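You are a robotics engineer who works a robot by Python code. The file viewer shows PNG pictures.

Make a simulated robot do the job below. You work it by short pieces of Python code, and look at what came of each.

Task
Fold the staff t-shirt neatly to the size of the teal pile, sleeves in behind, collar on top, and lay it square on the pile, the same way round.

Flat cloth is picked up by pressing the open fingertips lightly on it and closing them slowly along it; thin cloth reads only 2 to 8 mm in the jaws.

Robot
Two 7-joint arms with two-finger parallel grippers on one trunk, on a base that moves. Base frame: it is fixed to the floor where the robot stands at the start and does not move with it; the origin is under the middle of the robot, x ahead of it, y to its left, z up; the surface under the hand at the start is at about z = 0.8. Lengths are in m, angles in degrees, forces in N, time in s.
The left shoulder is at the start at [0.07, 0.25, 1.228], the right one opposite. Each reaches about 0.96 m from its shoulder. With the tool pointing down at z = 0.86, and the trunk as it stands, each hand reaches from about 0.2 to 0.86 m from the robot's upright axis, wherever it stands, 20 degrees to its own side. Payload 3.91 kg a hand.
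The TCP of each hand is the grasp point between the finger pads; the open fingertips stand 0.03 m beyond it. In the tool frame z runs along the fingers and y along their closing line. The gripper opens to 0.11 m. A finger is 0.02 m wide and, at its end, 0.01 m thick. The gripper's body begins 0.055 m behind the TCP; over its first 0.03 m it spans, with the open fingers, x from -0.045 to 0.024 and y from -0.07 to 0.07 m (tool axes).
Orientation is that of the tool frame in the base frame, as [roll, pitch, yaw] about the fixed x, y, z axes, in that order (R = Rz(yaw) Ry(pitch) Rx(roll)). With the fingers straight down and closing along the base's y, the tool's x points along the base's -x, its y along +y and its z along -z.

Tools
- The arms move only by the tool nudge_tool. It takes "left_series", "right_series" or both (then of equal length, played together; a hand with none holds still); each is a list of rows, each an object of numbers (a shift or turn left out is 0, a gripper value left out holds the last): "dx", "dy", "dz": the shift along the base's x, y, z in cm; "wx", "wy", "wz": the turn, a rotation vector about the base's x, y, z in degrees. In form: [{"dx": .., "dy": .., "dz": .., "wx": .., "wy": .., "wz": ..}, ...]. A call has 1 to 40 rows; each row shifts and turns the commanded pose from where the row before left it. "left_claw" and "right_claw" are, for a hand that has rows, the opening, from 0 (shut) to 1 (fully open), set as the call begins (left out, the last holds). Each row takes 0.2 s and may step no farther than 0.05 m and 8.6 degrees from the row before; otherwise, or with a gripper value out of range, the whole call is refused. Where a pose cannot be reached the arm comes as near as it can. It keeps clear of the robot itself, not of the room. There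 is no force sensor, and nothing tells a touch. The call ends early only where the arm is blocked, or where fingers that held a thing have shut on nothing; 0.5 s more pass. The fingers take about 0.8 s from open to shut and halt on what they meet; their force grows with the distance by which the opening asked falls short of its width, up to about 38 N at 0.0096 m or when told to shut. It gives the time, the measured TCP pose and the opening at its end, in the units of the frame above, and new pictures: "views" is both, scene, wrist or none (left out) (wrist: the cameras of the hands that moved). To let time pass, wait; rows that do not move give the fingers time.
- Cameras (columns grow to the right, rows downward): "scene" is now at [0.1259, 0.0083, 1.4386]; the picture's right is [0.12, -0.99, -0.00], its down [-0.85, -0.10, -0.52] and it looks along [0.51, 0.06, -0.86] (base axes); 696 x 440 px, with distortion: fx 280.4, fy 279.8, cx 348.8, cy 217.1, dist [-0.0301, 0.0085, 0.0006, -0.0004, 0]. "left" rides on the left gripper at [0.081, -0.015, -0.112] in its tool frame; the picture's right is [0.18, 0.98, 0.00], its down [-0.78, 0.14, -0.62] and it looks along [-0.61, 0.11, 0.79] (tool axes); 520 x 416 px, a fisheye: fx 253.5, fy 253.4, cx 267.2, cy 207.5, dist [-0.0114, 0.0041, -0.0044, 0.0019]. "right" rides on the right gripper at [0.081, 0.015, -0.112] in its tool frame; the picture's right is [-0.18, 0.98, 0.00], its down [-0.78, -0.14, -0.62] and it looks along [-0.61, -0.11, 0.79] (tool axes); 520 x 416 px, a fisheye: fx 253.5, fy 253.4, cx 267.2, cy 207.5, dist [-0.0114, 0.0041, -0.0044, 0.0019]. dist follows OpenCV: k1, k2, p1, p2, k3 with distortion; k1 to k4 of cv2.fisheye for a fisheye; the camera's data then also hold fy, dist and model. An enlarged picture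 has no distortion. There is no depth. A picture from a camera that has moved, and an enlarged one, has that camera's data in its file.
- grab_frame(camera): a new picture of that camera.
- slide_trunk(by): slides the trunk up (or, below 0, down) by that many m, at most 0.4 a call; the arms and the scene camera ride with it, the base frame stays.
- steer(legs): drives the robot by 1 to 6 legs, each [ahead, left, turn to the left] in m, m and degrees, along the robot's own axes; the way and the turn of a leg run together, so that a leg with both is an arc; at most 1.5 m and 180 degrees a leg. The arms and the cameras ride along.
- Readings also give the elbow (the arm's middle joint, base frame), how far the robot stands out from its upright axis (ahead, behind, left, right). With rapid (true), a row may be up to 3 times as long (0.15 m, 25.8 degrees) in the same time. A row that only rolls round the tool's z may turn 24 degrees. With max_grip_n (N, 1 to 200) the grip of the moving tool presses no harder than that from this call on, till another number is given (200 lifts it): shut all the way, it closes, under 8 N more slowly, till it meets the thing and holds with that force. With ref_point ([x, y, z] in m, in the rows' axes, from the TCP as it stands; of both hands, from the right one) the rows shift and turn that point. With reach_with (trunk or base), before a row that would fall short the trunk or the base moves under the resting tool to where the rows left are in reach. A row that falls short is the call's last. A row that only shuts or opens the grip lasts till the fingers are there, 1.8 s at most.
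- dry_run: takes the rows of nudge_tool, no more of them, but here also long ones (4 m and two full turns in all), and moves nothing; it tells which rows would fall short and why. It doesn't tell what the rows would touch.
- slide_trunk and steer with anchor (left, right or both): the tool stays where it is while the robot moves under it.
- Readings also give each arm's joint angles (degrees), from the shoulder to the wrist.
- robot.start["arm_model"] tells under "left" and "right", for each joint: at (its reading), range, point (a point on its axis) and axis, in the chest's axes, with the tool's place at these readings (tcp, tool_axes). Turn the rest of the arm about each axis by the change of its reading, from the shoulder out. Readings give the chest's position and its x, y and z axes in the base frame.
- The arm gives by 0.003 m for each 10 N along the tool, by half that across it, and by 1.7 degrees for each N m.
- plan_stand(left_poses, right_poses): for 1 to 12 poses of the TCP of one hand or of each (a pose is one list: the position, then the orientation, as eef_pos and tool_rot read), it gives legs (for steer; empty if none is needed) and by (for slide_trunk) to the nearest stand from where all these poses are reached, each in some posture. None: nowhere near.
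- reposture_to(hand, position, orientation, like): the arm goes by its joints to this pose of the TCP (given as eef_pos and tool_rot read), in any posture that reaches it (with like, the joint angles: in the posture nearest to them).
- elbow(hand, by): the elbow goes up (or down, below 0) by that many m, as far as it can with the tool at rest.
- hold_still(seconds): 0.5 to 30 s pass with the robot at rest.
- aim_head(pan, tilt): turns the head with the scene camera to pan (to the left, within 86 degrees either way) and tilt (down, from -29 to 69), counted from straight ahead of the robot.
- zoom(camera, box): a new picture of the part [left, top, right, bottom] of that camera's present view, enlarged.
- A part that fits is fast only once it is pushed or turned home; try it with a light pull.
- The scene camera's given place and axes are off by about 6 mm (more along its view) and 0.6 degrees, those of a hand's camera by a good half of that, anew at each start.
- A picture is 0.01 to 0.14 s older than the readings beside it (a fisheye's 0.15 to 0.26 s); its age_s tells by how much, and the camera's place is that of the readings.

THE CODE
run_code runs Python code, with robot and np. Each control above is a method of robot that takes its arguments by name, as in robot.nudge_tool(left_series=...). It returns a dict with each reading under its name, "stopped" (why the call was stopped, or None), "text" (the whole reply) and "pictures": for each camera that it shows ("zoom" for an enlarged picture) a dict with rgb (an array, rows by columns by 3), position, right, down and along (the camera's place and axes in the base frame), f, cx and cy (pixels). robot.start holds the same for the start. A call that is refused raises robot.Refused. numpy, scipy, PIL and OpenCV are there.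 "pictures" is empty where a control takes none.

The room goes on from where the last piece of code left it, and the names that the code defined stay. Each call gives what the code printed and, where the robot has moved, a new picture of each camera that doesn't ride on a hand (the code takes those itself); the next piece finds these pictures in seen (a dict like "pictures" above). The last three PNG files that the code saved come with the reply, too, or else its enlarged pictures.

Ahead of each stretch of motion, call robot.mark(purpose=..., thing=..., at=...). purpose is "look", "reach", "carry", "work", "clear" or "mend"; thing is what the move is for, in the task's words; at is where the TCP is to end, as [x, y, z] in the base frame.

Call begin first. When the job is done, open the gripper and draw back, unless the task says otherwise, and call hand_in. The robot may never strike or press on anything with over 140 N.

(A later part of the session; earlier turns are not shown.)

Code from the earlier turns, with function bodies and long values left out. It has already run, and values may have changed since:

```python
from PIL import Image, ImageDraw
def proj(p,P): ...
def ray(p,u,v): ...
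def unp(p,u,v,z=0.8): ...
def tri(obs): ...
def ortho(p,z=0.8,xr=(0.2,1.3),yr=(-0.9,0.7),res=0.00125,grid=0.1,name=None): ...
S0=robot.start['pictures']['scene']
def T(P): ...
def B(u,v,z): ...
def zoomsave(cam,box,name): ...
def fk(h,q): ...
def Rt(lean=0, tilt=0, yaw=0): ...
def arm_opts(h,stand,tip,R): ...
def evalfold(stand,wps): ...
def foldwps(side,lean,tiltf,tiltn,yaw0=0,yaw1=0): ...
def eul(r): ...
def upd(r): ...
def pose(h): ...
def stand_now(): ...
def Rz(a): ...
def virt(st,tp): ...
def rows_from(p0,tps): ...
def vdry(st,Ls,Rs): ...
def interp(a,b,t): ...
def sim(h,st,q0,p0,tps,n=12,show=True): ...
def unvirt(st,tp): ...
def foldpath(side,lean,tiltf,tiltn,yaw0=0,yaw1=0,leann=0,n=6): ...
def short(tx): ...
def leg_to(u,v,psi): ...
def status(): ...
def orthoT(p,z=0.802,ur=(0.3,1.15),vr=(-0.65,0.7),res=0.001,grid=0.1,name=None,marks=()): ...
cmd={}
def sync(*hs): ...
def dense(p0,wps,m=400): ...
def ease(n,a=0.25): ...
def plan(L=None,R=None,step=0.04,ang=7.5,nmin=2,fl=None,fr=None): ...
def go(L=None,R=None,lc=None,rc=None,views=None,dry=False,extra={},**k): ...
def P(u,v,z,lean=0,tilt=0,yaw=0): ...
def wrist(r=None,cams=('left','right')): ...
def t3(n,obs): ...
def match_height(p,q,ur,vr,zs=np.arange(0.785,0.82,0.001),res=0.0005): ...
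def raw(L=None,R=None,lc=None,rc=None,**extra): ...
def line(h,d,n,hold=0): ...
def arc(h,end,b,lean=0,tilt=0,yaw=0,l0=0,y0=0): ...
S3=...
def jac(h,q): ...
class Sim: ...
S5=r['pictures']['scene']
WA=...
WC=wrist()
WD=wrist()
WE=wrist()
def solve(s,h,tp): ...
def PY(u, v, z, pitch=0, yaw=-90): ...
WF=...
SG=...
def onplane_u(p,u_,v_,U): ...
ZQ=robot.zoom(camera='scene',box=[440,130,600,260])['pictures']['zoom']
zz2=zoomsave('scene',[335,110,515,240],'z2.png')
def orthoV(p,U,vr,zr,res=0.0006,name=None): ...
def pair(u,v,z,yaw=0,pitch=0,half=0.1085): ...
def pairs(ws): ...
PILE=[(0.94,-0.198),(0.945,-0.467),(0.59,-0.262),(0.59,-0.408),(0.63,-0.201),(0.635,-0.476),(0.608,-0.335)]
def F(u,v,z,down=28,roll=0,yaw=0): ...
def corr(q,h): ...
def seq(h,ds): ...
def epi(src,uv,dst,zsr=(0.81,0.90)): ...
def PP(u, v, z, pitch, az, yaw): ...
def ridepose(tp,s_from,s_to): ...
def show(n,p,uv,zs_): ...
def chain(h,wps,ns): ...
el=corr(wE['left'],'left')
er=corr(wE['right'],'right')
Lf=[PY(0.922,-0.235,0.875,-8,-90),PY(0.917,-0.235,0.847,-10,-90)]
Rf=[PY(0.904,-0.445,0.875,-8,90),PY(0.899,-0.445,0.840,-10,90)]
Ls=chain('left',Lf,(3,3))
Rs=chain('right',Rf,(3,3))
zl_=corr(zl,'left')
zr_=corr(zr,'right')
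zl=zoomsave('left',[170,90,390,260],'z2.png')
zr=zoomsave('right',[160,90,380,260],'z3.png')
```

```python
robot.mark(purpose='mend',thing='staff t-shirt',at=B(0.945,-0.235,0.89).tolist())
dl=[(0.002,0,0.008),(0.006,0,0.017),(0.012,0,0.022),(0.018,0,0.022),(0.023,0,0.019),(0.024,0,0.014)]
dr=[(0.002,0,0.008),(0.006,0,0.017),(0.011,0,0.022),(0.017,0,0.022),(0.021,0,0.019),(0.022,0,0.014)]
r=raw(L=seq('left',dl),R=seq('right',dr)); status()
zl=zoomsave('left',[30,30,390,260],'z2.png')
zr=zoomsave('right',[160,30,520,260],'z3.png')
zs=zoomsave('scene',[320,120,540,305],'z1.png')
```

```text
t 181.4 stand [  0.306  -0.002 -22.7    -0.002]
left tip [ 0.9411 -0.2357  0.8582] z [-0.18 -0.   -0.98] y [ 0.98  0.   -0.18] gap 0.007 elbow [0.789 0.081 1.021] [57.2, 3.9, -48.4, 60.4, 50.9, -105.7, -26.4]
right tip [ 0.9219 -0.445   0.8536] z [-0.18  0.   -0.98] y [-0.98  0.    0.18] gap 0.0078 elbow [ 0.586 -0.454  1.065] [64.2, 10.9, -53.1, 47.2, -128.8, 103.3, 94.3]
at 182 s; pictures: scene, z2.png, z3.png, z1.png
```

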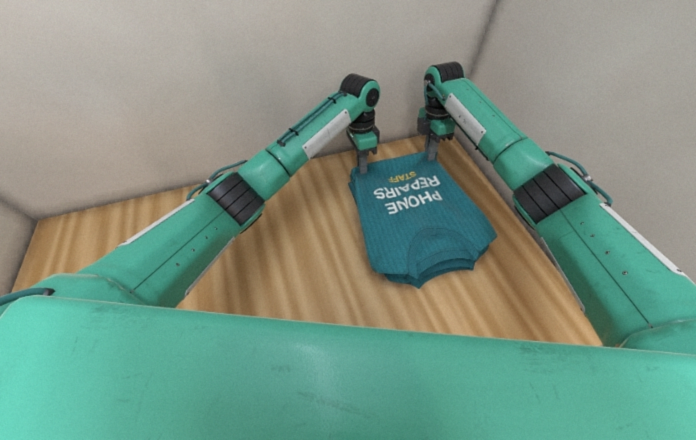

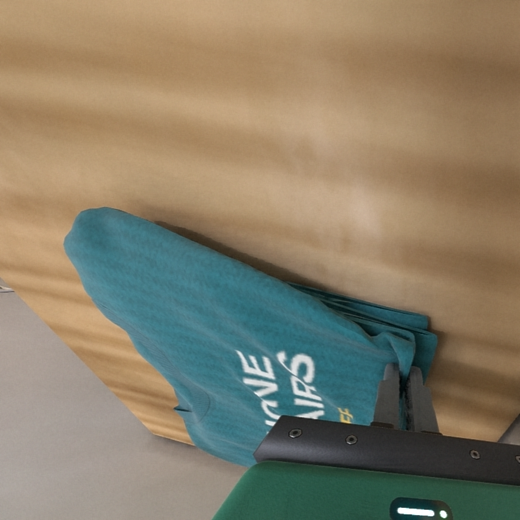

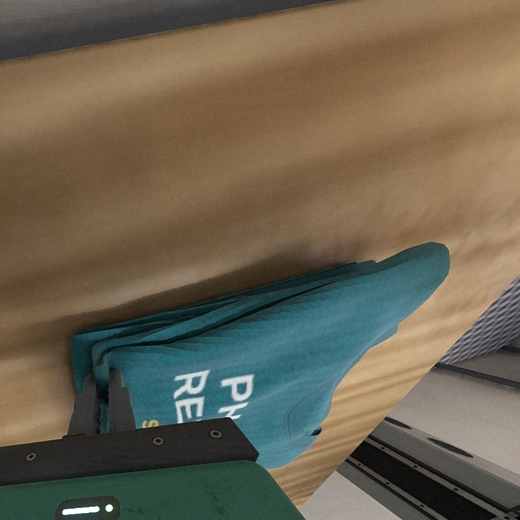

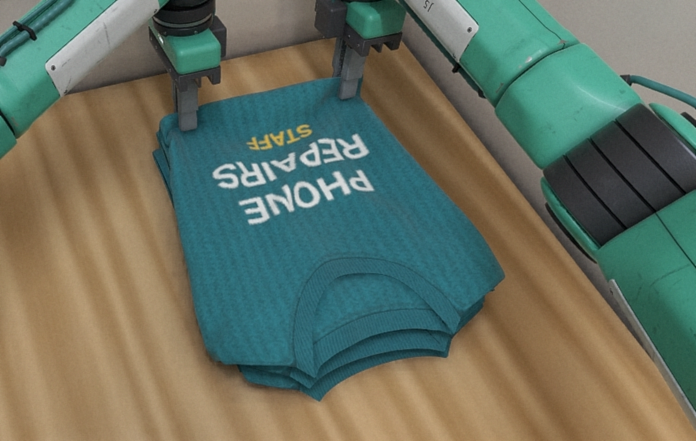

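```python
orthoT(zs,z=0.85,ur=(0.5,1.1),vr=(-0.65,-0.05),res=0.0007,grid=0.05,name='o1.png',marks=PILE)
zn=zoomsave('scene',[365,215,510,300],'z1.png')
zl=zoomsave('left',[170,90,390,260],'z2.png')
```

```text
at 182 s; pictures: o1.png, z1.png, z2.png
```

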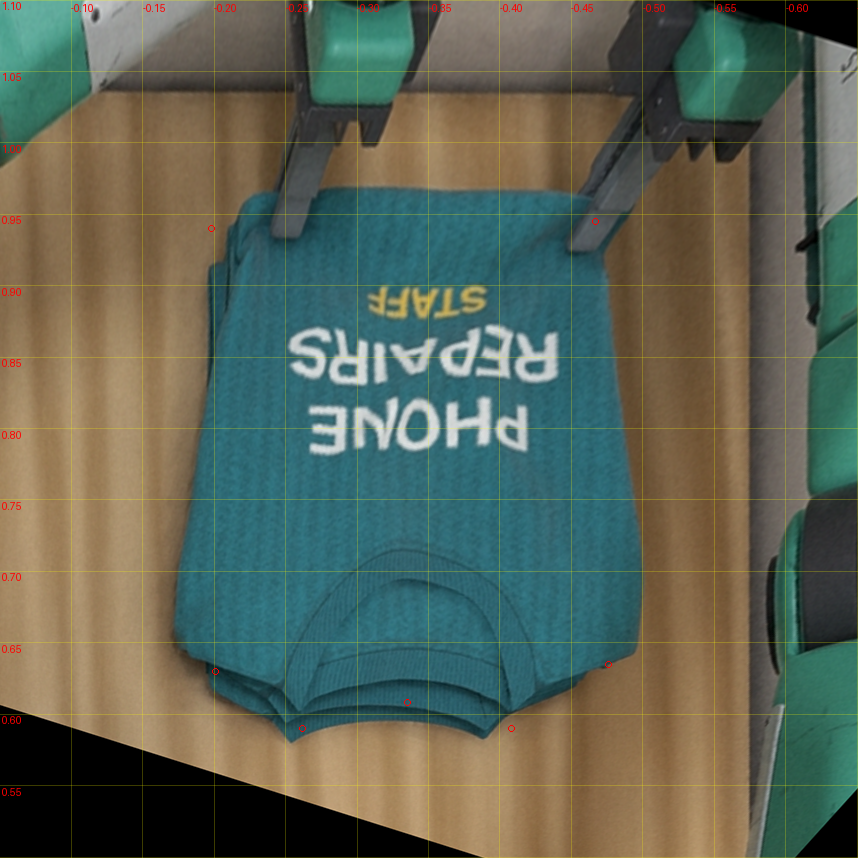

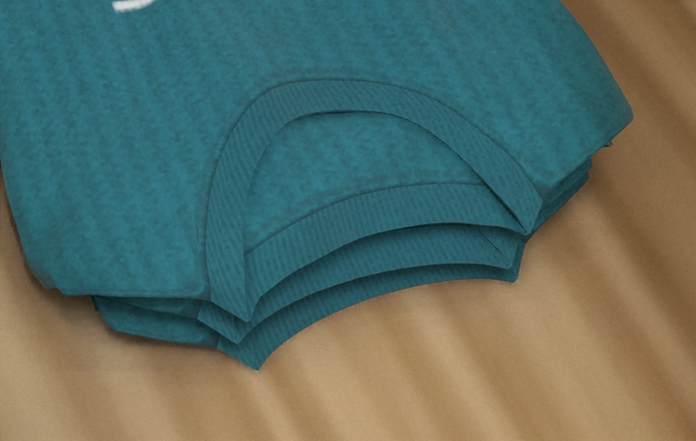

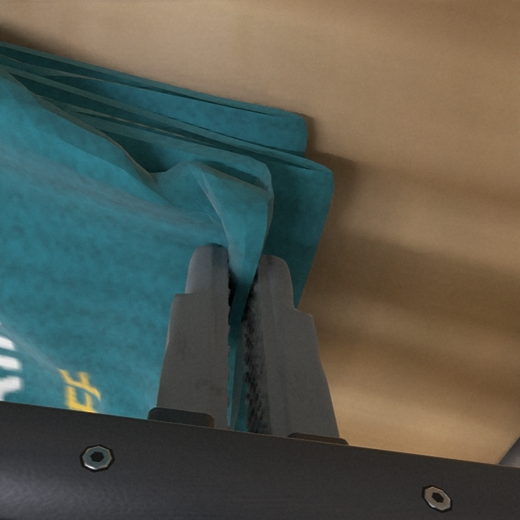

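```python
import os,glob,time
for f in sorted(glob.glob('*.png'),key=os.path.getmtime): print(f,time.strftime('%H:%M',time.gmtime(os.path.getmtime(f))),Image.open(f).size)
def ispic(x): return isinstance(x,dict) and 'rgb' in x
for k,v in list(globals().items()):
    if ispic(v): print(k,v['rgb'].shape,T(v['position']).round(2))
    elif isinstance(v,dict) and any(ispic(x) for x in v.values()): print(k,{a:T(x['position']).round(2).tolist() for a,x in v.items() if ispic(x)})
```

```text
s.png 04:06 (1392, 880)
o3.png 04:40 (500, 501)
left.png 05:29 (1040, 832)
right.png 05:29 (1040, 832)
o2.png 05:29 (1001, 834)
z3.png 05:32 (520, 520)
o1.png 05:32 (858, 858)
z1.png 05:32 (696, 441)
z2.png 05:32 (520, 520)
seen {'scene': [0.43, -0.05, 1.44]}
S0 (440, 696, 3) [0.12 0.05 1.44]
L0 (416, 520, 3) [0.41 0.42 1.18]
R0 (416, 520, 3) [ 0.41 -0.12  1.23]
z (441, 696, 3) [0.15 0.06 1.44]
z1 (441, 696, 3) [0.12 0.05 1.44]
z2 (520, 520, 3) [ 0.97 -0.52  0.96]
z3 (520, 520, 3) [ 0.45 -0.51  0.9 ]
za (441, 696, 3) [0.15 0.06 1.44]
zb (520, 520, 3) [ 0.45 -0.51  0.9 ]
zc (520, 520, 3) [ 0.48 -0.11  0.92]
w {'left': [0.48, -0.11, 0.92], 'right': [0.45, -0.51, 0.9]}
S1 (440, 696, 3) [ 0.32 -0.14  1.44]
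W1 {'left': [0.32, -0.03, 1.0], 'right': [0.78, -0.12, 0.99]}
L1 (416, 520, 3) [ 0.32 -0.03  1.  ]
R1 (416, 520, 3) [ 0.78 -0.12  0.99]
W2 {'left': [0.32, -0.01, 0.95], 'right': [0.81, -0.12, 0.95]}
L2 (416, 520, 3) [ 0.32 -0.01  0.95]
R2 (416, 520, 3) [ 0.81 -0.12  0.95]
W3 {'left': [0.32, 0.01, 0.94], 'right': [0.81, -0.1, 0.94]}
S2 (440, 696, 3) [ 0.32 -0.14  1.44]
W4 {'left': [0.32, 0.21, 0.95], 'right': [0.79, 0.33, 0.92]}
S3 (440, 696, 3) [ 0.33 -0.13  1.44]
zz (441, 696, 3) [0.15 0.06 1.44]
W5 {'left': [0.32, 0.24, 1.01], 'right': [0.78, 0.34, 0.99]}
zq (441, 696, 3) [ 0.43 -0.05  1.44]
zl (520, 520, 3) [ 0.95 -0.15  1.  ]
zs (441, 696, 3) [ 0.43 -0.05  1.44]
R5 (416, 520, 3) [0.78 0.34 0.99]
L5 (416, 520, 3) [0.32 0.24 1.01]
W6 {'left': [0.33, 0.42, 1.01], 'right': [0.79, 0.52, 0.99]}
W7 {'left': [0.32, 0.43, 0.94], 'right': [0.81, 0.57, 0.93]}
W8 {'left': [0.32, 0.2, 0.93], 'right': [0.8, 0.12, 0.95]}
W9 {'left': [0.34, 0.21, 1.03], 'right': [0.82, 0.12, 0.98]}
S5 (440, 696, 3) [ 0.4  -0.06  1.44]
ZP (441, 696, 3) [ 0.4  -0.06  1.44]
WA {'left': [0.89, 0.31, 0.93], 'right': [0.89, 0.13, 0.93]}
WB {'left': [0.78, 0.31, 0.99], 'right': [0.78, 0.13, 0.98]}
WC {'left': [0.52, 0.31, 0.99], 'right': [0.52, 0.13, 0.98]}
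WD {'left': [0.33, 0.31, 0.92], 'right': [0.33, 0.13, 0.91]}
WE {'left': [0.26, 0.31, 1.02], 'right': [0.26, 0.13, 1.01]}
za_ (520, 520, 3) [0.26 0.31 1.02]
zb_ (520, 520, 3) [ 0.45 -0.5   0.9 ]
WF {'left': [0.69, 0.41, 1.01], 'right': [0.71, 0.19, 1.0]}
WG {'left': [0.6, 0.12, 1.35], 'right': [0.63, -0.1, 1.35]}
SG (440, 696, 3) [ 0.14 -0.06  1.44]
ZQ (441, 696, 3) [ 0.14 -0.06  1.44]
zz2 (441, 696, 3) [ 0.14 -0.06  1.44]
WH {'left': [0.55, -0.15, 1.34], 'right': [0.59, -0.37, 1.33]}
WI {'left': [0.89, -0.14, 1.01], 'right': [0.92, -0.36, 1.0]}
zn (441, 696, 3) [ 0.43 -0.05  1.44]
WJ {'left': [0.9, -0.14, 1.07], 'right': [0.93, -0.36, 1.07]}
WK {'left': [0.62, -0.19, 1.07], 'right': [0.64, -0.4, 1.07]}
zs2 (441, 696, 3) [0.15 0.06 1.44]
LK (416, 520, 3) [ 0.62 -0.19  1.07]
RK (416, 520, 3) [ 0.64 -0.4   1.07]
WL {'left': [0.5, -0.26, 0.93], 'right': [0.5, -0.41, 0.93]}
zr (520, 520, 3) [ 0.93 -0.53  1.  ]
WM {'left': [0.6, -0.26, 0.99]}
WN {'left': [0.6, -0.26, 0.99]}
zl_ (520, 520, 3) [ 0.93 -0.16  0.99]
zr_ (520, 520, 3) [ 0.91 -0.52  0.98]
zc_ (520, 520, 3) [ 0.48 -0.11  0.92]
wA {'left': [0.59, -0.17, 1.05], 'right': [0.64, -0.43, 1.09]}
wB {'left': [0.87, -0.27, 1.05], 'right': [0.92, -0.54, 1.09]}
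wl (416, 520, 3) [ 0.87 -0.28  1.05]
wr (416, 520, 3) [ 0.91 -0.53  1.09]
wC {'left': [0.92, -0.3, 0.93], 'right': [0.97, -0.58, 0.95]}
cl (416, 520, 3) [ 0.92 -0.3   0.93]
cr (416, 520, 3) [ 0.97 -0.57  0.95]
wD {'left': [0.86, -0.27, 0.93], 'right': [0.97, -0.52, 0.96]}
dl_ (416, 520, 3) [ 0.87 -0.28  0.93]
dr_ (416, 520, 3) [ 0.96 -0.52  0.96]
z2_ (520, 520, 3) [ 0.96 -0.52  0.96]
wE {'left': [0.92, -0.15, 1.04], 'right': [0.9, -0.53, 1.04]}
el (416, 520, 3) [ 0.92 -0.16  1.04]
er (416, 520, 3) [ 0.9  -0.52  1.04]
z_ (520, 520, 3) [ 0.91 -0.52  0.98]
at 182 s; pictures: none, as the robot has not moved
```

```python
orthoT(S0,z=0.802,ur=(0.3,1.15),vr=(-0.65,0.7),res=0.0013,grid=0.1,name='a1.png')
orthoT(S5,z=0.805,ur=(0.3,1.15),vr=(-0.2,0.65),res=0.001,grid=0.05,name='a2.png')
I=Image.new('RGB',(1392,882))
for i,p in enumerate([S3,SG,ZQ,zz2]): I.paste(Image.fromarray(p['rgb']),((i%2)*696,(i//2)*441))
I.save('a3.png')
```

```text
at 182 s; pictures: a1.png, a2.png, a3.png
```

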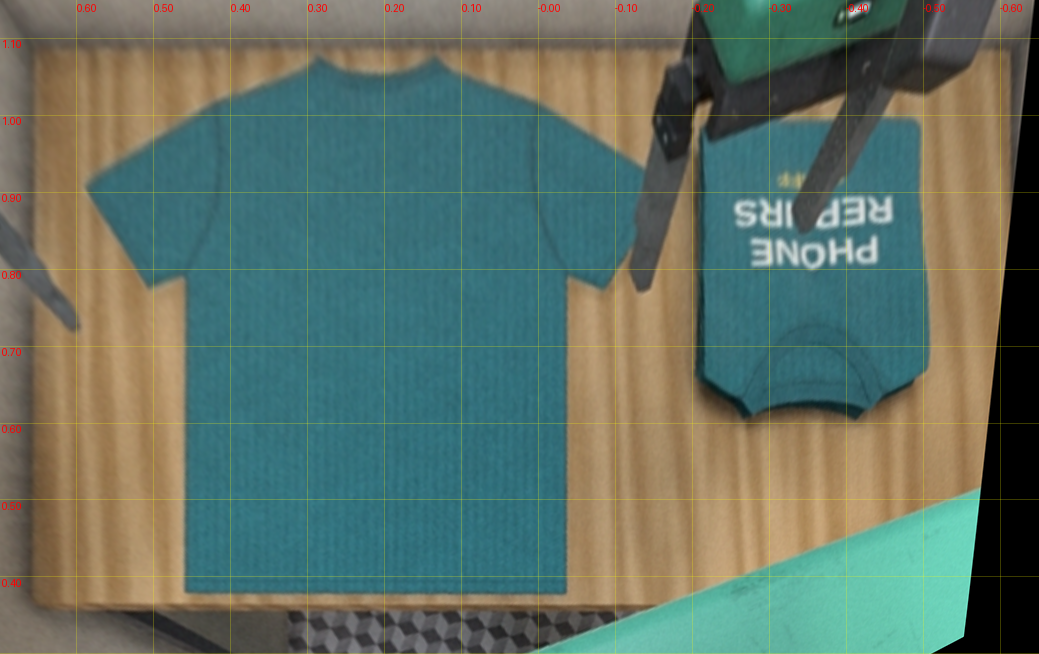

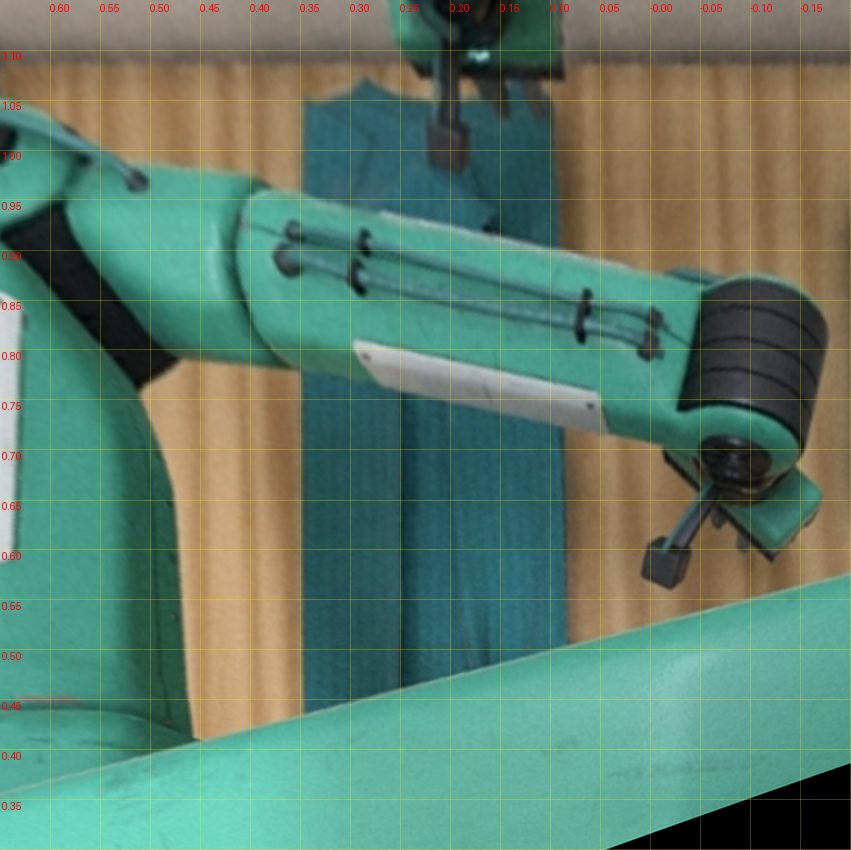

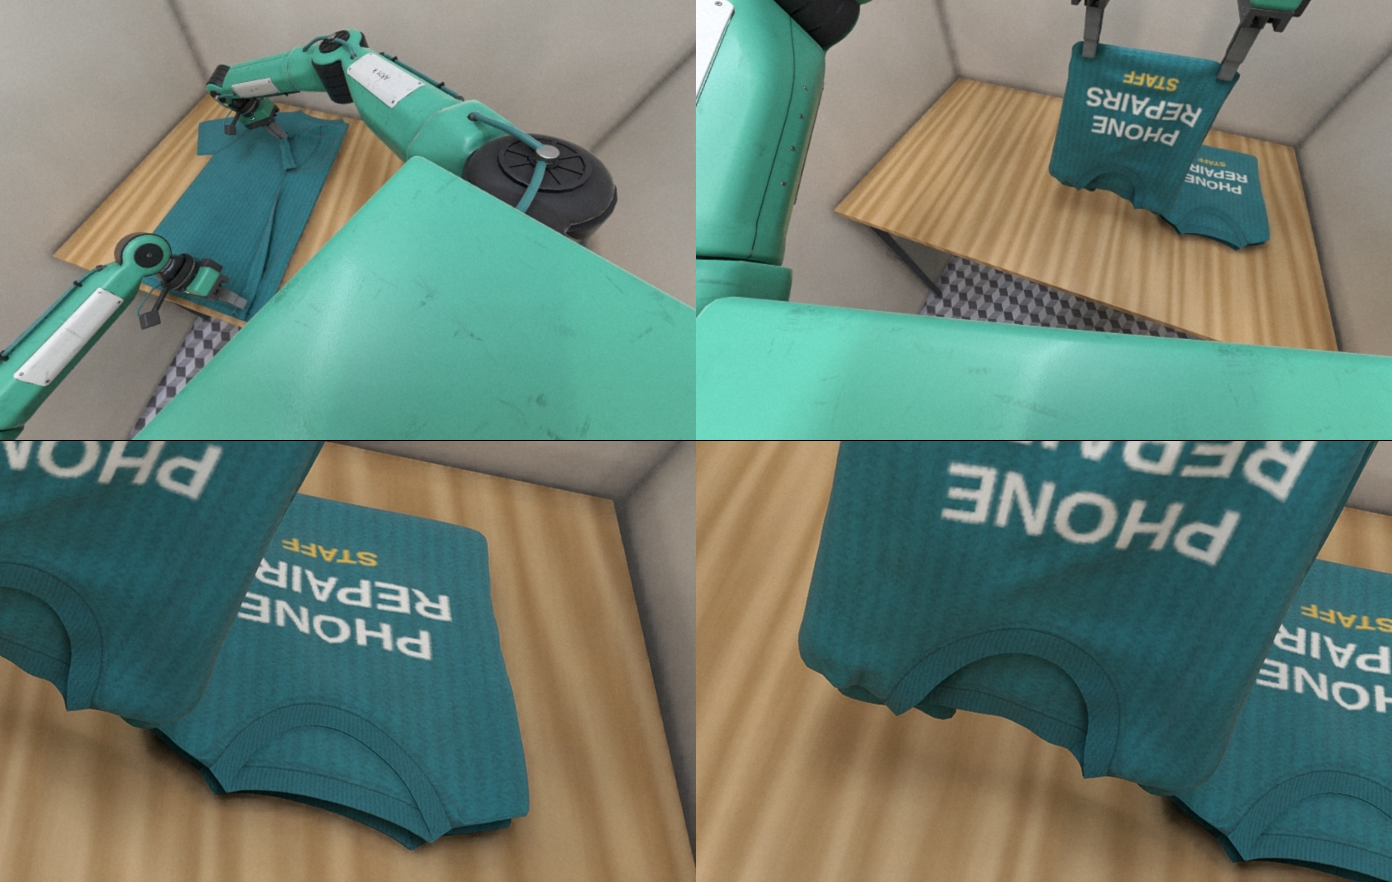

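```python
I=Image.new('RGB',(1560,832))
for i,p in enumerate([WA['left'],WC['left'],WD['left'],WA['right'],WC['right'],WD['right']]): I.paste(Image.fromarray(p['rgb']),((i%3)*520,(i//3)*416))
I.save('a1.png')
a=orthoT(WE['left'],z=0.815,ur=(0.3,0.8),vr=(0.0,0.45),res=0.0008,grid=0.05)
b=orthoT(WE['right'],z=0.815,ur=(0.3,0.8),vr=(0.0,0.45),res=0.0008,grid=0.05)
I=Image.new('RGB',(a.width*2,a.height)); I.paste(a,(0,0)); I.paste(b,(a.width,0)); I.save('a2.png')
a=orthoT(WF['left'],z=0.815,ur=(0.3,0.8),vr=(0.0,0.45),res=0.0008,grid=0.05)
b=orthoT(WF['right'],z=0.815,ur=(0.3,0.8),vr=(0.0,0.45),res=0.0008,grid=0.05)
I=Image.new('RGB',(a.width*2,a.height)); I.paste(a,(0,0)); I.paste(b,(a.width,0)); I.save('a3.png')
```

```text
at 182 s; pictures: a1.png, a2.png, a3.png
```

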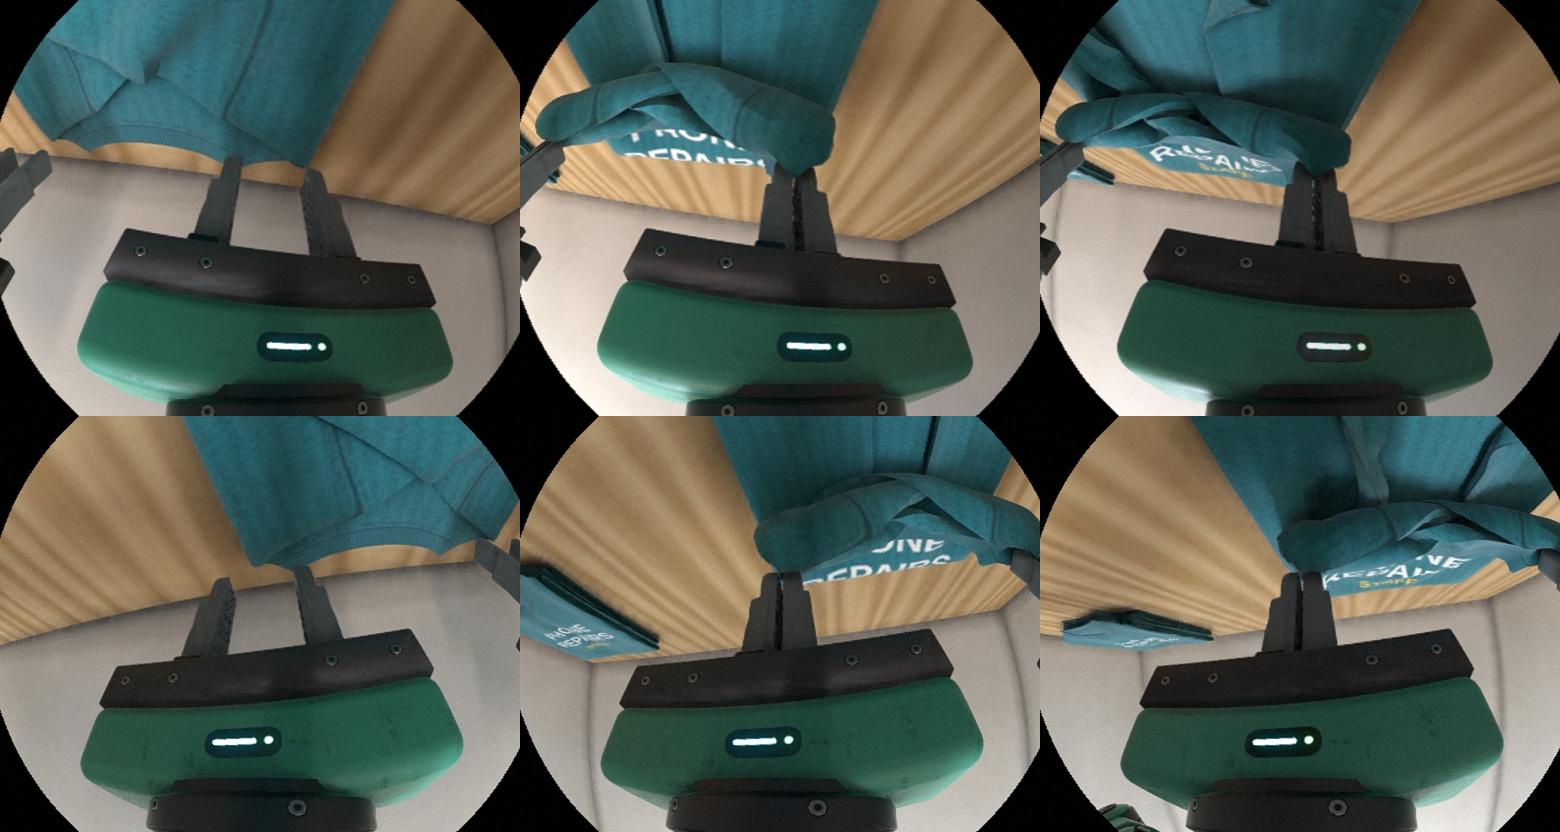

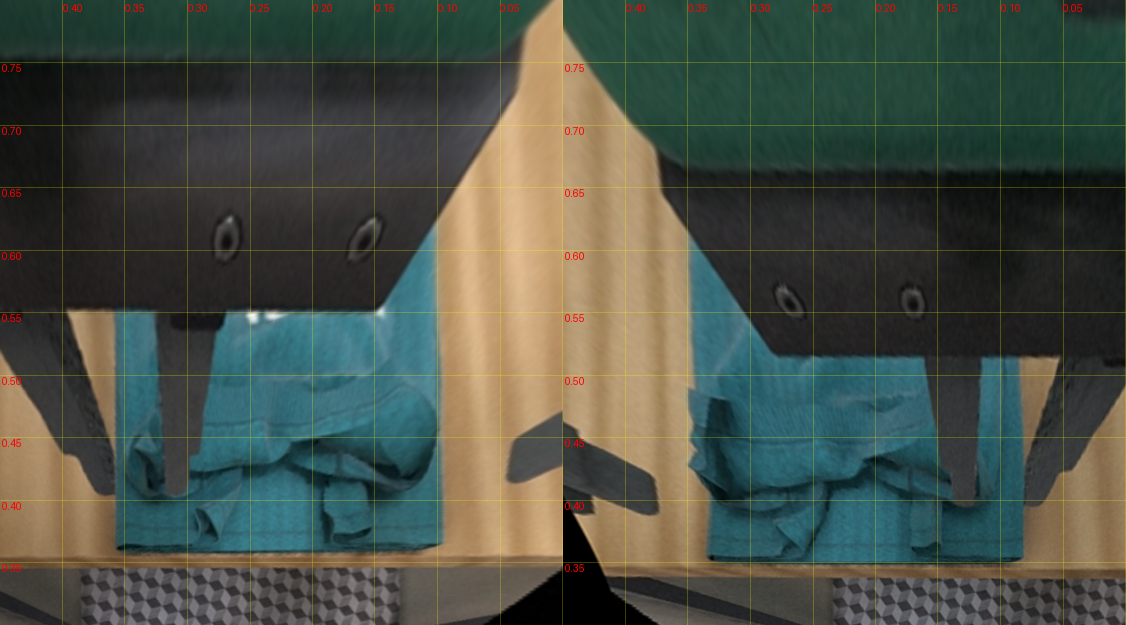

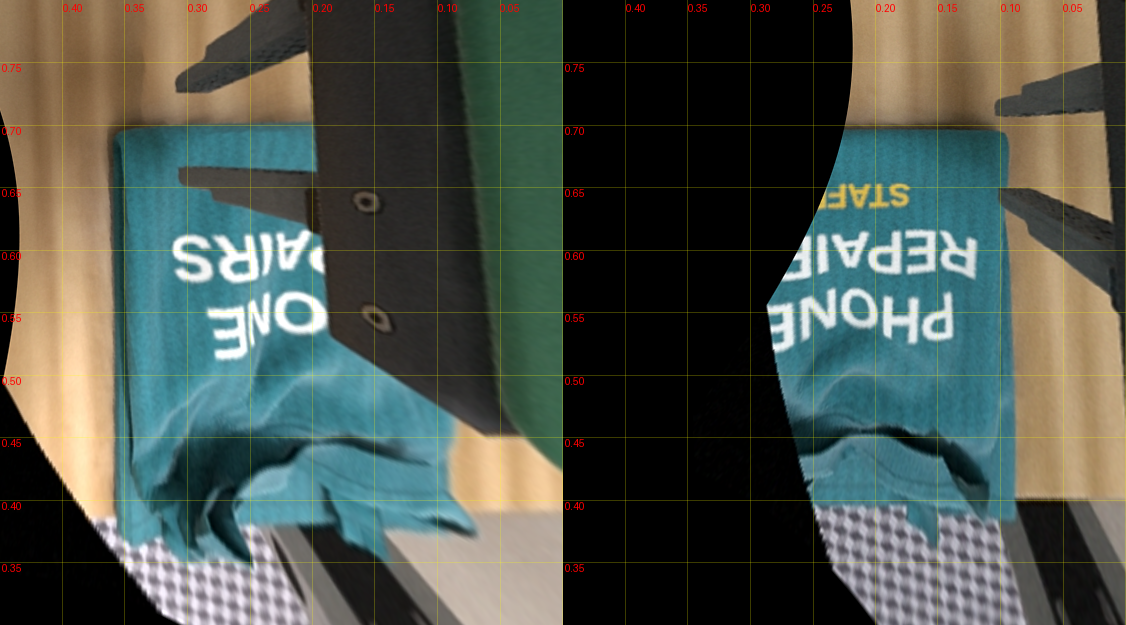

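```python
def PR(u,v,z,pitch,half=0.105,yaw=0,dz=0.0):
    M=Rz(yaw); c=np.array([u,v,z],float)
    return ((c+M@[0,half,dz],M@PY(0,0,0,pitch,-90)[1]),(c+M@[0,-half,-dz],M@PY(0,0,0,pitch,90)[1]))
def PRS(ws):
    x=[PR(*w) for w in ws]; return dict(L=[a for a,b in x],R=[b for a,b in x])
S=Sim()
S.move('lift',**PRS([(0.915,-0.34,0.95,5,0.105,-5),(0.86,-0.335,1.08,25,0.105,-8),(0.80,-0.30,1.22,45,0.105,-15)]))
stT=(0.10,0.05,0,0)
S.move('drive',st=stT,ride=('left','right'))
S.move('lay',**PRS([(0.80,0.05,1.18,45),(0.80,0.05,1.12,45),(0.70,0.05,1.02,45),(0.56,0.05,0.90,40),(0.50,0.05,0.82,35)]))
S.move('to hem',**PRS([(0.52,0.05,0.88,30),(0.78,0.05,0.88,0),(0.80,0.05,0.815,-10)]))
S.move('hem back',**PRS([(0.70,0.05,0.90,10),(0.55,0.05,0.88,25),(0.44,0.05,0.81,30)]))
S.move('flaps',**PRS([(0.46,0.05,0.87,25),(0.75,0.05,0.87,0),(0.76,0.05,0.81,0)]))
S.move('lift2',**PRS([(0.80,0.05,0.81,-10),(0.77,0.05,0.95,10),(0.66,0.05,1.20,50)]))
for stP in [(0.10,0.05,-20,0),(0.14,0.03,-20,0)]:
    import copy
    S2_=copy.deepcopy(S)
    S2_.move('turn',st=stP,ride=('left','right'))
    S2_.move('over',**PRS([(0.94,-0.335,1.20,55),(0.95,-0.335,1.15,55)]))
    S2_.move('lay',**PRS([(0.88,-0.335,1.12,55),(0.75,-0.335,1.03,58),(0.66,-0.335,0.86,60)]))
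```

```text
lift [  0.31  -0.   -22.7   -0.  ]
    l [  94   17  -71  115   56 -115    1] tip [ 0.83 -0.2   1.22] elb [0.86 0.15 1.26] vext 0.146 err 0.0
    r [  66   32  -32  124 -132  114  136] tip [ 0.77 -0.4   1.22] elb [ 0.49 -0.57  1.1 ] vext -0.571 err 0.0
drive [0.1  0.05 0.   0.  ]
    l [  94   17  -71  115   56 -115    1] tip [0.66 0.07 1.22] elb [0.55 0.4  1.27] vext 0.4 err 0.0
    r [  66   32  -32  124 -132  114  136] tip [ 0.68 -0.14  1.22] elb [ 0.49 -0.4   1.1 ] vext -0.562 err 0.0
lay [0.1  0.05 0.   0.  ]
    l [  52   36 -100  134   11  -95    9] tip [0.5  0.16 0.82] elb [0.43 0.52 1.02] vext 0.525 err 0.0
    r [  39   38  -80  133 -164   96  172] tip [ 0.5  -0.05  0.82] elb [ 0.38 -0.43  0.98] vext -0.428 err 0.036
to hem [0.1  0.05 0.   0.  ]
    l [ 69  12 -80  50  77 -89 -53] tip [0.8  0.16 0.82] elb [0.54 0.36 1.09] vext 0.525 err 0.0
    r [  62   10  -62   50 -119   97  124] tip [ 0.8  -0.05  0.82] elb [ 0.52 -0.25  1.05] vext -0.42 err 0.01
hem back [0.1  0.05 0.   0.  ]
    l [  50   35 -105  138   12  -99   14] tip [0.44 0.16 0.81] elb [0.42 0.51 1.01] vext 0.525 err 0.0
    r [  33   37  -79  137 -164  101  172] tip [ 0.44 -0.05  0.81] elb [ 0.35 -0.43  0.95] vext -0.426 err 0.04
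flaps [0.1  0.05 0.   0.  ]
    l [ 67  22 -82  73  70 -83 -39] tip [0.76 0.16 0.81] elb [0.52 0.43 1.08] vext 0.525 err 0.0
    r [  54   17  -59   73 -128   95  134] tip [ 0.76 -0.05  0.81] elb [ 0.48 -0.3   1.01] vext -0.414 err 0.016
lift2 [0.1  0.05 0.   0.  ]
    l [  93   35  -74  128   53 -102   -7] tip [0.66 0.16 1.2 ] elb [0.5  0.52 1.26] vext 0.515 err 0.0
    r [  76   28  -54  128 -139  115  160] tip [ 0.66 -0.05  1.2 ] elb [ 0.52 -0.37  1.15] vext -0.372 err 0.0
turn [  0.1    0.05 -20.     0.  ]
    l [  93   35  -74  128   53 -102   -7] tip [ 0.66 -0.04  1.2 ] elb [0.64 0.35 1.26] vext 0.505 err 0.0
    r [  76   28  -54  128 -139  115  160] tip [ 0.59 -0.24  1.2 ] elb [ 0.35 -0.49  1.15] vext -0.49 err 0.0
over [  0.1    0.05 -20.     0.  ]
    l [ 91   0 -84  48  35 -76 -17] tip [ 0.95 -0.23  1.15] elb [0.61 0.1  1.24] vext 0.328 err 0.0
    r [  81   14  -51   42 -124   52   89] tip [ 0.95 -0.44  1.15] elb [ 0.41 -0.42  1.18] vext -0.508 err 0.0
lay [  0.1    0.05 -20.     0.  ]
    l [  67   -2 -104   84   13 -100   24] tip [ 0.66 -0.23  0.86] elb [0.58 0.11 1.07] vext 0.14 err 0.0
    r [  30   50  -48  100 -155   32  125] tip [ 0.66 -0.44  0.86] elb [ 0.11 -0.53  1.  ] vext -0.549 err 0.0
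turn [  0.14   0.03 -20.     0.  ]
    l [  93   35  -74  128   53 -102   -7] tip [ 0.7  -0.06  1.2 ] elb [0.68 0.33 1.26] vext 0.504 err 0.0
    r [  76   28  -54  128 -139  115  160] tip [ 0.63 -0.26  1.2 ] elb [ 0.39 -0.51  1.15] vext -0.51 err 0.0
over [  0.14   0.03 -20.     0.  ]
    l [ 91   6 -84  63  35 -83 -12] tip [ 0.95 -0.23  1.15] elb [0.67 0.12 1.24] vext 0.309 err 0.0
    r [  77   21  -52   59 -127   56  100] tip [ 0.95 -0.44  1.15] elb [ 0.42 -0.48  1.16] vext -0.53 err 0.0
lay [  0.14   0.03 -20.     0.  ]
    l [  67   -1 -106   91   13 -106   27] tip [ 0.66 -0.23  0.86] elb [0.62 0.09 1.07] vext 0.14 err 0.0
    r [  25   53  -47  108 -162   33  132] tip [ 0.66 -0.44  0.86] elb [ 0.12 -0.56  1.01] vext -0.578 err 0.0
at 182 s; pictures: none, as the robot has not moved
```

```python
def PR(u,v,z,pitch,half=0.105,yaw=0,ry=90,dz=0.0):
    M=Rz(yaw); c=np.array([u,v,z],float)
    return ((c+M@[0,half,dz],M@PY(0,0,0,pitch,-90)[1]),(c+M@[0,-half,-dz],M@PY(0,0,0,pitch,ry)[1]))
S=Sim()
S.move('lift',**PRS([(0.93,-0.34,0.95,5,0.105,-5),(0.905,-0.335,1.08,25,0.105,-5),(0.885,-0.32,1.225,45,0.105,-5)]))
stT=(0.08,0.05,0,0)
S.move('drive',st=stT,ride=('left','right'))
S.move('lay0',**PRS([(0.81,0.04,1.20,42),(0.82,0.05,1.14,40)]))
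S.move('lay',**PRS([(0.76,0.05,1.08,35),(0.60,0.05,0.93,25),(0.50,0.05,0.82,20)]))
for ry in (90,):
    S2_=copy.deepcopy(S)
    S2_.move('to hem',**PRS([(0.52,0.05,0.88,15),(0.78,0.05,0.88,0),(0.80,0.05,0.815,-5)]))
    S2_.move('hem back',**PRS([(0.70,0.05,0.90,5),(0.55,0.05,0.88,12),(0.44,0.05,0.81,15)]))
    S2_.move('flaps',**PRS([(0.46,0.05,0.87,15),(0.75,0.05,0.87,0),(0.76,0.05,0.81,0)]))
    S2_.move('lift2',**PRS([(0.80,0.05,0.81,-5),(0.78,0.05,0.95,10),(0.70,0.05,1.20,50)]))
    for stP in [(0.08,0.05,-22,0),(0.08,0.08,-25,0)]:
        S3_=copy.deepcopy(S2_)
        S3_.move('turn',st=stP,ride=('left','right'))
        S3_.move('over',**PRS([(0.93,-0.335,1.20,60),(0.94,-0.335,1.15,60)]))
        S3_.move('lay',**PRS([(0.88,-0.335,1.12,60),(0.75,-0.335,1.03,60),(0.66,-0.335,0.86,60)]))
```

```text
lift [  0.31  -0.   -22.7   -0.  ]
    l [  94   15  -71  102   51 -115   -1] tip [ 0.89 -0.22  1.23] elb [0.85 0.13 1.26] vext 0.13 err 0.0
    r [  68   29  -34  105 -131  100  119] tip [ 0.88 -0.42  1.23] elb [ 0.51 -0.56  1.11] vext -0.557 err 0.0
drive [0.08 0.05 0.   0.  ]
    l [  94   15  -71  102   51 -115   -1] tip [0.71 0.08 1.23] elb [0.54 0.38 1.26] vext 0.384 err 0.0
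    r [  68   29  -34  105 -131  100  119] tip [ 0.77 -0.12  1.23] elb [ 0.48 -0.38  1.11] vext -0.547 err 0.0
lay0 [0.08 0.05 0.   0.  ]
    l [ 85  27 -72  93  51 -87 -30] tip [0.82 0.16 1.14] elb [0.51 0.47 1.21] vext 0.468 err 0.0
    r [  68   18  -46   93 -148  101  135] tip [ 0.82 -0.05  1.14] elb [ 0.51 -0.31  1.1 ] vext -0.372 err 0.0
lay [0.08 0.05 0.   0.  ]
    l [ 54  37 -90 128  34 -91   1] tip [0.5  0.16 0.82] elb [0.41 0.53 1.04] vext 0.525 err 0.0
    r [  26   31  -60  128 -159  103  158] tip [ 0.5  -0.05  0.82] elb [ 0.31 -0.39  0.92] vext -0.39 err 0.0
to hem [0.08 0.05 0.   0.  ]
    l [ 69  12 -78  50  72 -86 -53] tip [0.8  0.16 0.82] elb [0.52 0.36 1.09] vext 0.525 err 0.0
    r [  58    7  -50   50 -134   97  121] tip [ 0.8  -0.05  0.82] elb [ 0.49 -0.23  1.03] vext -0.38 err 0.0
hem back [0.08 0.05 0.   0.  ]
    l [ 52  37 -93 133  35 -93   5] tip [0.44 0.16 0.81] elb [0.41 0.52 1.02] vext 0.525 err 0.0
    r [  22   32  -62  133 -158  106  161] tip [ 0.44 -0.05  0.81] elb [ 0.29 -0.39  0.91] vext -0.394 err 0.0
flaps [0.08 0.05 0.   0.  ]
    l [ 66  19 -80  68  69 -84 -42] tip [0.76 0.16 0.81] elb [0.5  0.41 1.08] vext 0.524 err 0.0
    r [  51   13  -50   68 -136   98  128] tip [ 0.76 -0.05  0.81] elb [ 0.46 -0.27  0.99] vext -0.383 err 0.0
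lift2 [0.08 0.05 0.   0.  ]
    l [ 91  34 -73 119  49 -97 -14] tip [0.7  0.16 1.2 ] elb [0.49 0.51 1.24] vext 0.509 err 0.0
    r [  68   22  -45  119 -149  113  146] tip [ 0.7  -0.05  1.2 ] elb [ 0.5  -0.34  1.1 ] vext -0.336 err 0.0
turn [  0.08   0.05 -22.     0.  ]
    l [ 91  34 -73 119  49 -97 -14] tip [ 0.69 -0.08  1.2 ] elb [0.63 0.32 1.24] vext 0.497 err 0.0
    r [  68   22  -45  119 -149  113  146] tip [ 0.62 -0.28  1.2 ] elb [ 0.33 -0.47  1.1 ] vext -0.465 err 0.0
over [  0.08   0.05 -22.     0.  ]
    l [ 89   3 -83  52  28 -76 -15] tip [ 0.94 -0.23  1.15] elb [0.61 0.11 1.23] vext 0.303 err 0.0
    r [  78    9  -41   38 -130   47   84] tip [ 0.94 -0.44  1.15] elb [ 0.39 -0.4   1.17] vext -0.473 err 0.0
lay [  0.08   0.05 -22.     0.  ]
    l [  65    2 -100   84   10  -99   21] tip [ 0.66 -0.23  0.86] elb [0.57 0.12 1.06] vext 0.14 err 0.0
    r [  27   40  -39   96 -149   36  109] tip [ 0.66 -0.44  0.86] elb [ 0.1  -0.5   0.96] vext -0.508 err 0.0
turn [  0.08   0.08 -25.     0.  ]
    l [ 91  34 -73 119  49 -97 -14] tip [ 0.69 -0.09  1.2 ] elb [0.64 0.32 1.24] vext 0.498 err 0.0
    r [  68   22  -45  119 -149  113  146] tip [ 0.6  -0.28  1.2 ] elb [ 0.3  -0.45  1.1 ] vext -0.447 err 0.0
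over [  0.08   0.08 -25.     0.  ]
    l [ 90   3 -83  49  28 -76 -14] tip [ 0.94 -0.23  1.15] elb [0.61 0.11 1.23] vext 0.305 err 0.0
    r [  84    2  -38   21 -124   43   71] tip [ 0.94 -0.44  1.15] elb [ 0.4  -0.34  1.2 ] vext -0.451 err 0.0
lay [  0.08   0.08 -25.     0.  ]
    l [ 65   1 -99  81  11 -99  21] tip [ 0.66 -0.23  0.86] elb [0.57 0.12 1.06] vext 0.14 err 0.0
    r [  31   38  -40   90 -142   34  101] tip [ 0.66 -0.44  0.86] elb [ 0.1  -0.46  0.96] vext -0.476 err 0.0
at 182 s; pictures: none, as the robot has not moved
```

```python
W=PRS([(0.932,-0.338,0.95,5,0.105,-5),(0.92,-0.32,1.08,25,0.105,-5),(0.905,-0.265,1.225,45,0.105,-5)])
S=Sim(); S.move('lift',**W); S.move('drive',st=stT,ride=('left','right'))
go(**W,dry=True)
```

```text
lift [  0.31  -0.   -22.7   -0.  ]
    l [  92   23  -69  108   51 -115   -4] tip [ 0.91 -0.16  1.23] elb [0.86 0.18 1.25] vext 0.184 err 0.0
    r [  70   23  -38  104 -135  101  123] tip [ 0.9  -0.37  1.23] elb [ 0.54 -0.53  1.12] vext -0.533 err 0.0
drive [0.08 0.05 0.   0.  ]
    l [  92   23  -69  108   51 -115   -4] tip [0.7  0.14 1.23] elb [0.52 0.44 1.25] vext 0.437 err 0.0
    r [  70   23  -38  104 -135  101  123] tip [ 0.77 -0.06  1.23] elb [ 0.5  -0.34  1.12] vext -0.517 err 0.0
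DRY 12 every row is in reach
at 182 s; pictures: scene
```

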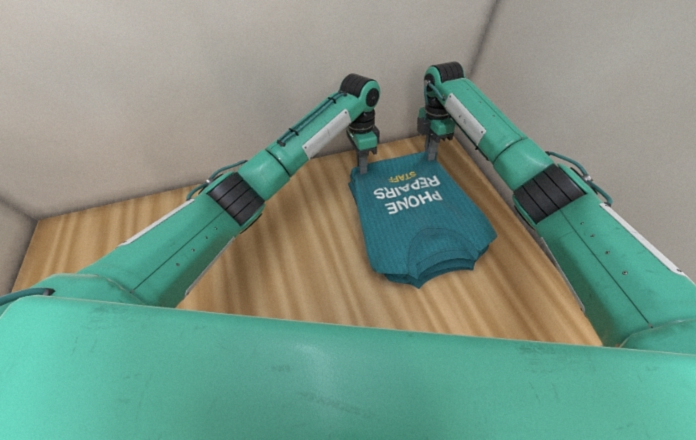

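```python
W=PRS([(0.933,-0.339,0.95,8,0.105,-5),(0.922,-0.32,1.08,30,0.105,-5),(0.908,-0.265,1.228,50,0.105,-5)])
robot.mark(purpose='mend',thing='staff t-shirt',at=B(0.895,-0.16,1.247).tolist())
r=go(**W,lc=0,rc=0,step=0.03,extra=dict(max_grip_n=30)); status()
w=wrist()
```

```text
t 185.4 stand [  0.306  -0.002 -22.6    -0.001]
left tip [ 0.9192 -0.1606  1.2255] z [ 0.76 -0.07 -0.65] y [ 0.65 -0.06  0.76] gap 0.006 elbow [0.849 0.212 1.348] [109.0, 25.7, -88.8, 111.4, 60.1, -102.2, 7.0]
right tip [ 0.9007 -0.3693  1.2275] z [ 0.76 -0.07 -0.64] y [-0.64  0.06 -0.77] gap 0.007 elbow [ 0.537 -0.542  1.117] [70.2, 25.5, -40.0, 108.3, -136.4, 96.9, 126.0]
at 187 s; pictures: scene, left.png, right.png
```

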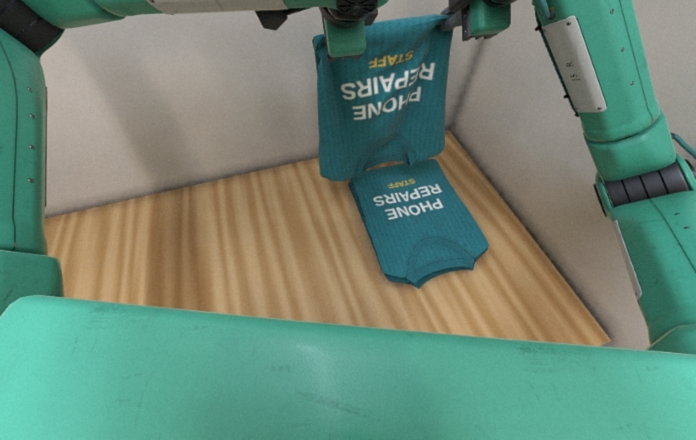

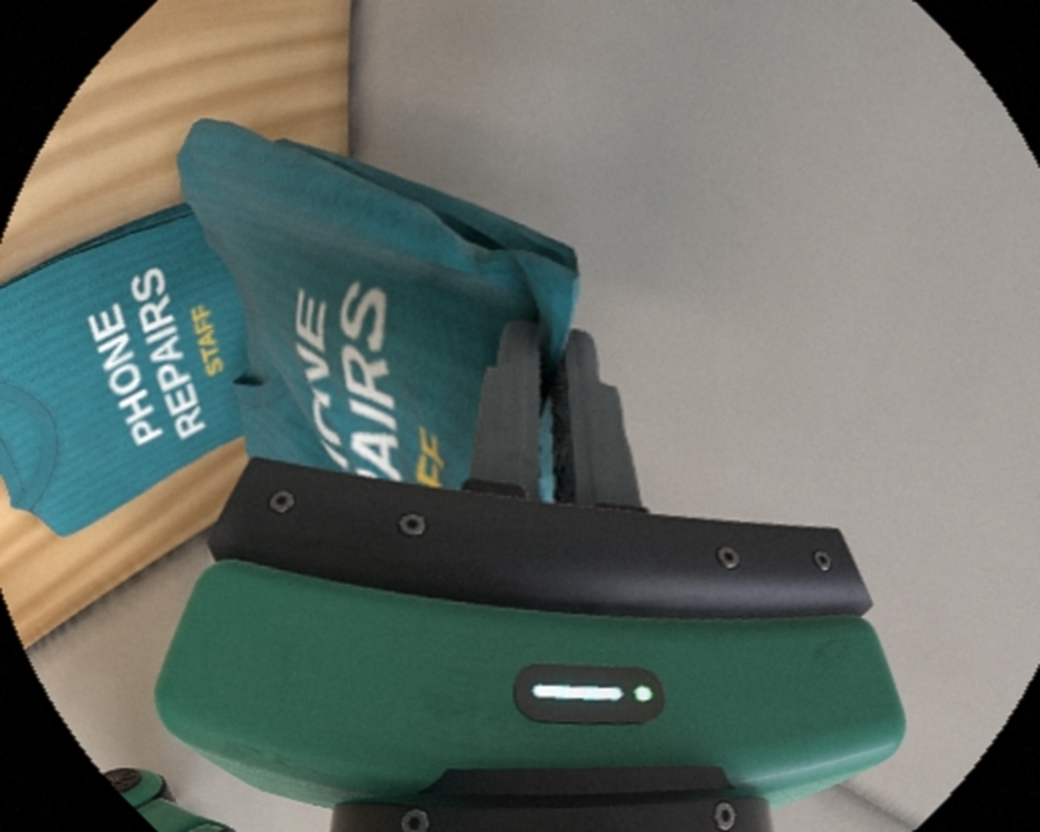

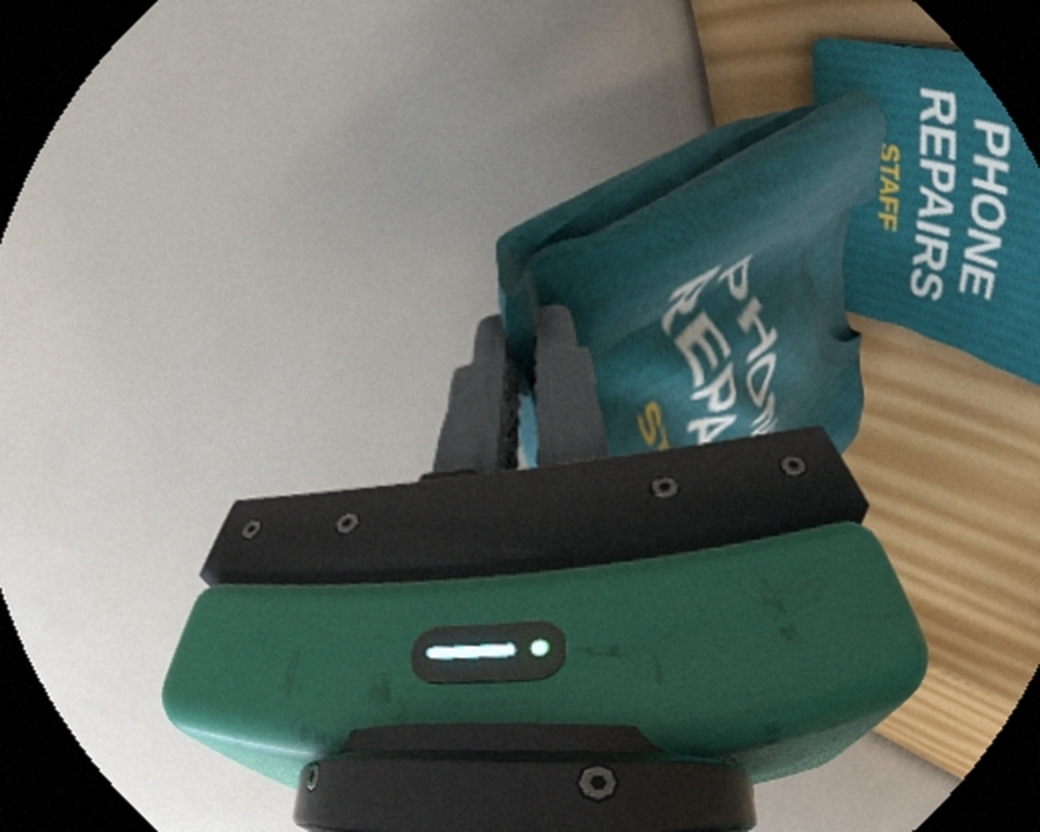

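```python
zp=zoomsave('scene',[335,145,505,300],'z1.png')
orthoT(zp,z=0.828,ur=(0.5,1.05),vr=(-0.6,-0.1),res=0.0007,grid=0.05,name='o1.png',marks=PILE)
for stT in [(0.08,0.05,0,0),(0.08,0.02,0,0)]:
    S=Sim(); S.move('drive',st=stT,ride=('left','right'))
    S.move('lay0',**PRS([(0.81,0.04,1.20,45),(0.82,0.04,1.14,42)]))
    S.move('lay',**PRS([(0.76,0.04,1.08,35),(0.60,0.04,0.93,28),(0.50,0.04,0.82,22)]))
    S.move('to hem',**PRS([(0.52,0.04,0.88,15),(0.78,0.04,0.88,0),(0.80,0.04,0.815,-5)]))
    S.move('hem back',**PRS([(0.70,0.04,0.90,5),(0.55,0.04,0.88,12),(0.44,0.04,0.81,15)]))
```

```text
drive [0.08 0.05 0.   0.  ]
    l [ 108   26  -89  110   60 -101    6] tip [0.71 0.14 1.23] elb [0.5  0.45 1.35] vext 0.455 err 0.0
    r [  70   25  -40  107 -137   96  125] tip [ 0.77 -0.06  1.23] elb [ 0.5  -0.36  1.12] vext -0.529 err 0.0
lay0 [0.08 0.05 0.   0.  ]
    l [ 99  28 -91  94  59 -76 -20] tip [0.82 0.14 1.14] elb [0.5  0.47 1.28] vext 0.476 err 0.0
    r [  68   20  -47   95 -147   99  136] tip [ 0.82 -0.06  1.14] elb [ 0.5  -0.32  1.1 ] vext -0.353 err 0.0
lay [0.08 0.05 0.   0.  ]
    l [  71   33 -109  128   37  -83   15] tip [0.5  0.14 0.82] elb [0.47 0.5  1.11] vext 0.51 err 0.0
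    r [  27   34  -62  129 -160  100  160] tip [ 0.5  -0.06  0.82] elb [ 0.31 -0.41  0.93] vext -0.407 err 0.0
to hem [0.08 0.05 0.   0.  ]
    l [ 76  11 -95  49  88 -79 -51] tip [0.8  0.14 0.82] elb [0.53 0.36 1.13] vext 0.51 err 0.0
    r [  59    8  -52   50 -131   97  121] tip [ 0.8  -0.06  0.82] elb [ 0.49 -0.24  1.03] vext -0.398 err 0.0
hem back [0.08 0.05 0.   0.  ]
    l [  71   32 -112  132   41  -83   19] tip [0.44 0.14 0.81] elb [0.47 0.49 1.11] vext 0.507 err 0.0
    r [  23   34  -63  133 -157  105  163] tip [ 0.44 -0.06  0.81] elb [ 0.29 -0.41  0.92] vext -0.409 err 0.0
drive [0.08 0.02 0.   0.  ]
    l [ 108   26  -89  110   60 -101    6] tip [0.71 0.11 1.23] elb [0.5  0.42 1.35] vext 0.425 err 0.0
    r [  70   25  -40  107 -137   96  125] tip [ 0.77 -0.09  1.23] elb [ 0.5  -0.39  1.12] vext -0.531 err 0.0
lay0 [0.08 0.02 0.   0.  ]
    l [ 99  32 -91  96  59 -75 -22] tip [0.82 0.14 1.14] elb [0.49 0.47 1.28] vext 0.47 err 0.0
    r [  69   17  -49   93 -149   99  138] tip [ 0.82 -0.06  1.14] elb [ 0.51 -0.33  1.1 ] vext -0.379 err 0.0
lay [0.08 0.02 0.   0.  ]
    l [  71   38 -110  130   36  -81   12] tip [0.5  0.14 0.82] elb [0.45 0.5  1.12] vext 0.508 err 0.0
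    r [  29   29  -65  127 -161  103  162] tip [ 0.5  -0.06  0.82] elb [ 0.33 -0.41  0.92] vext -0.409 err 0.0
to hem [0.08 0.02 0.   0.  ]
    l [ 76  14 -96  51  89 -78 -53] tip [0.8  0.14 0.82] elb [0.53 0.35 1.13] vext 0.509 err 0.0
    r [  59    5  -52   48 -132   96  122] tip [ 0.8  -0.06  0.82] elb [ 0.5  -0.25  1.04] vext -0.399 err 0.0
hem back [0.08 0.02 0.   0.  ]
    l [  70   37 -113  134   40  -82   17] tip [0.44 0.14 0.81] elb [0.45 0.5  1.11] vext 0.506 err 0.0
    r [  25   29  -66  131 -158  107  165] tip [ 0.44 -0.06  0.81] elb [ 0.31 -0.41  0.91] vext -0.41 err 0.0
at 187 s; pictures: z1.png, o1.png
```

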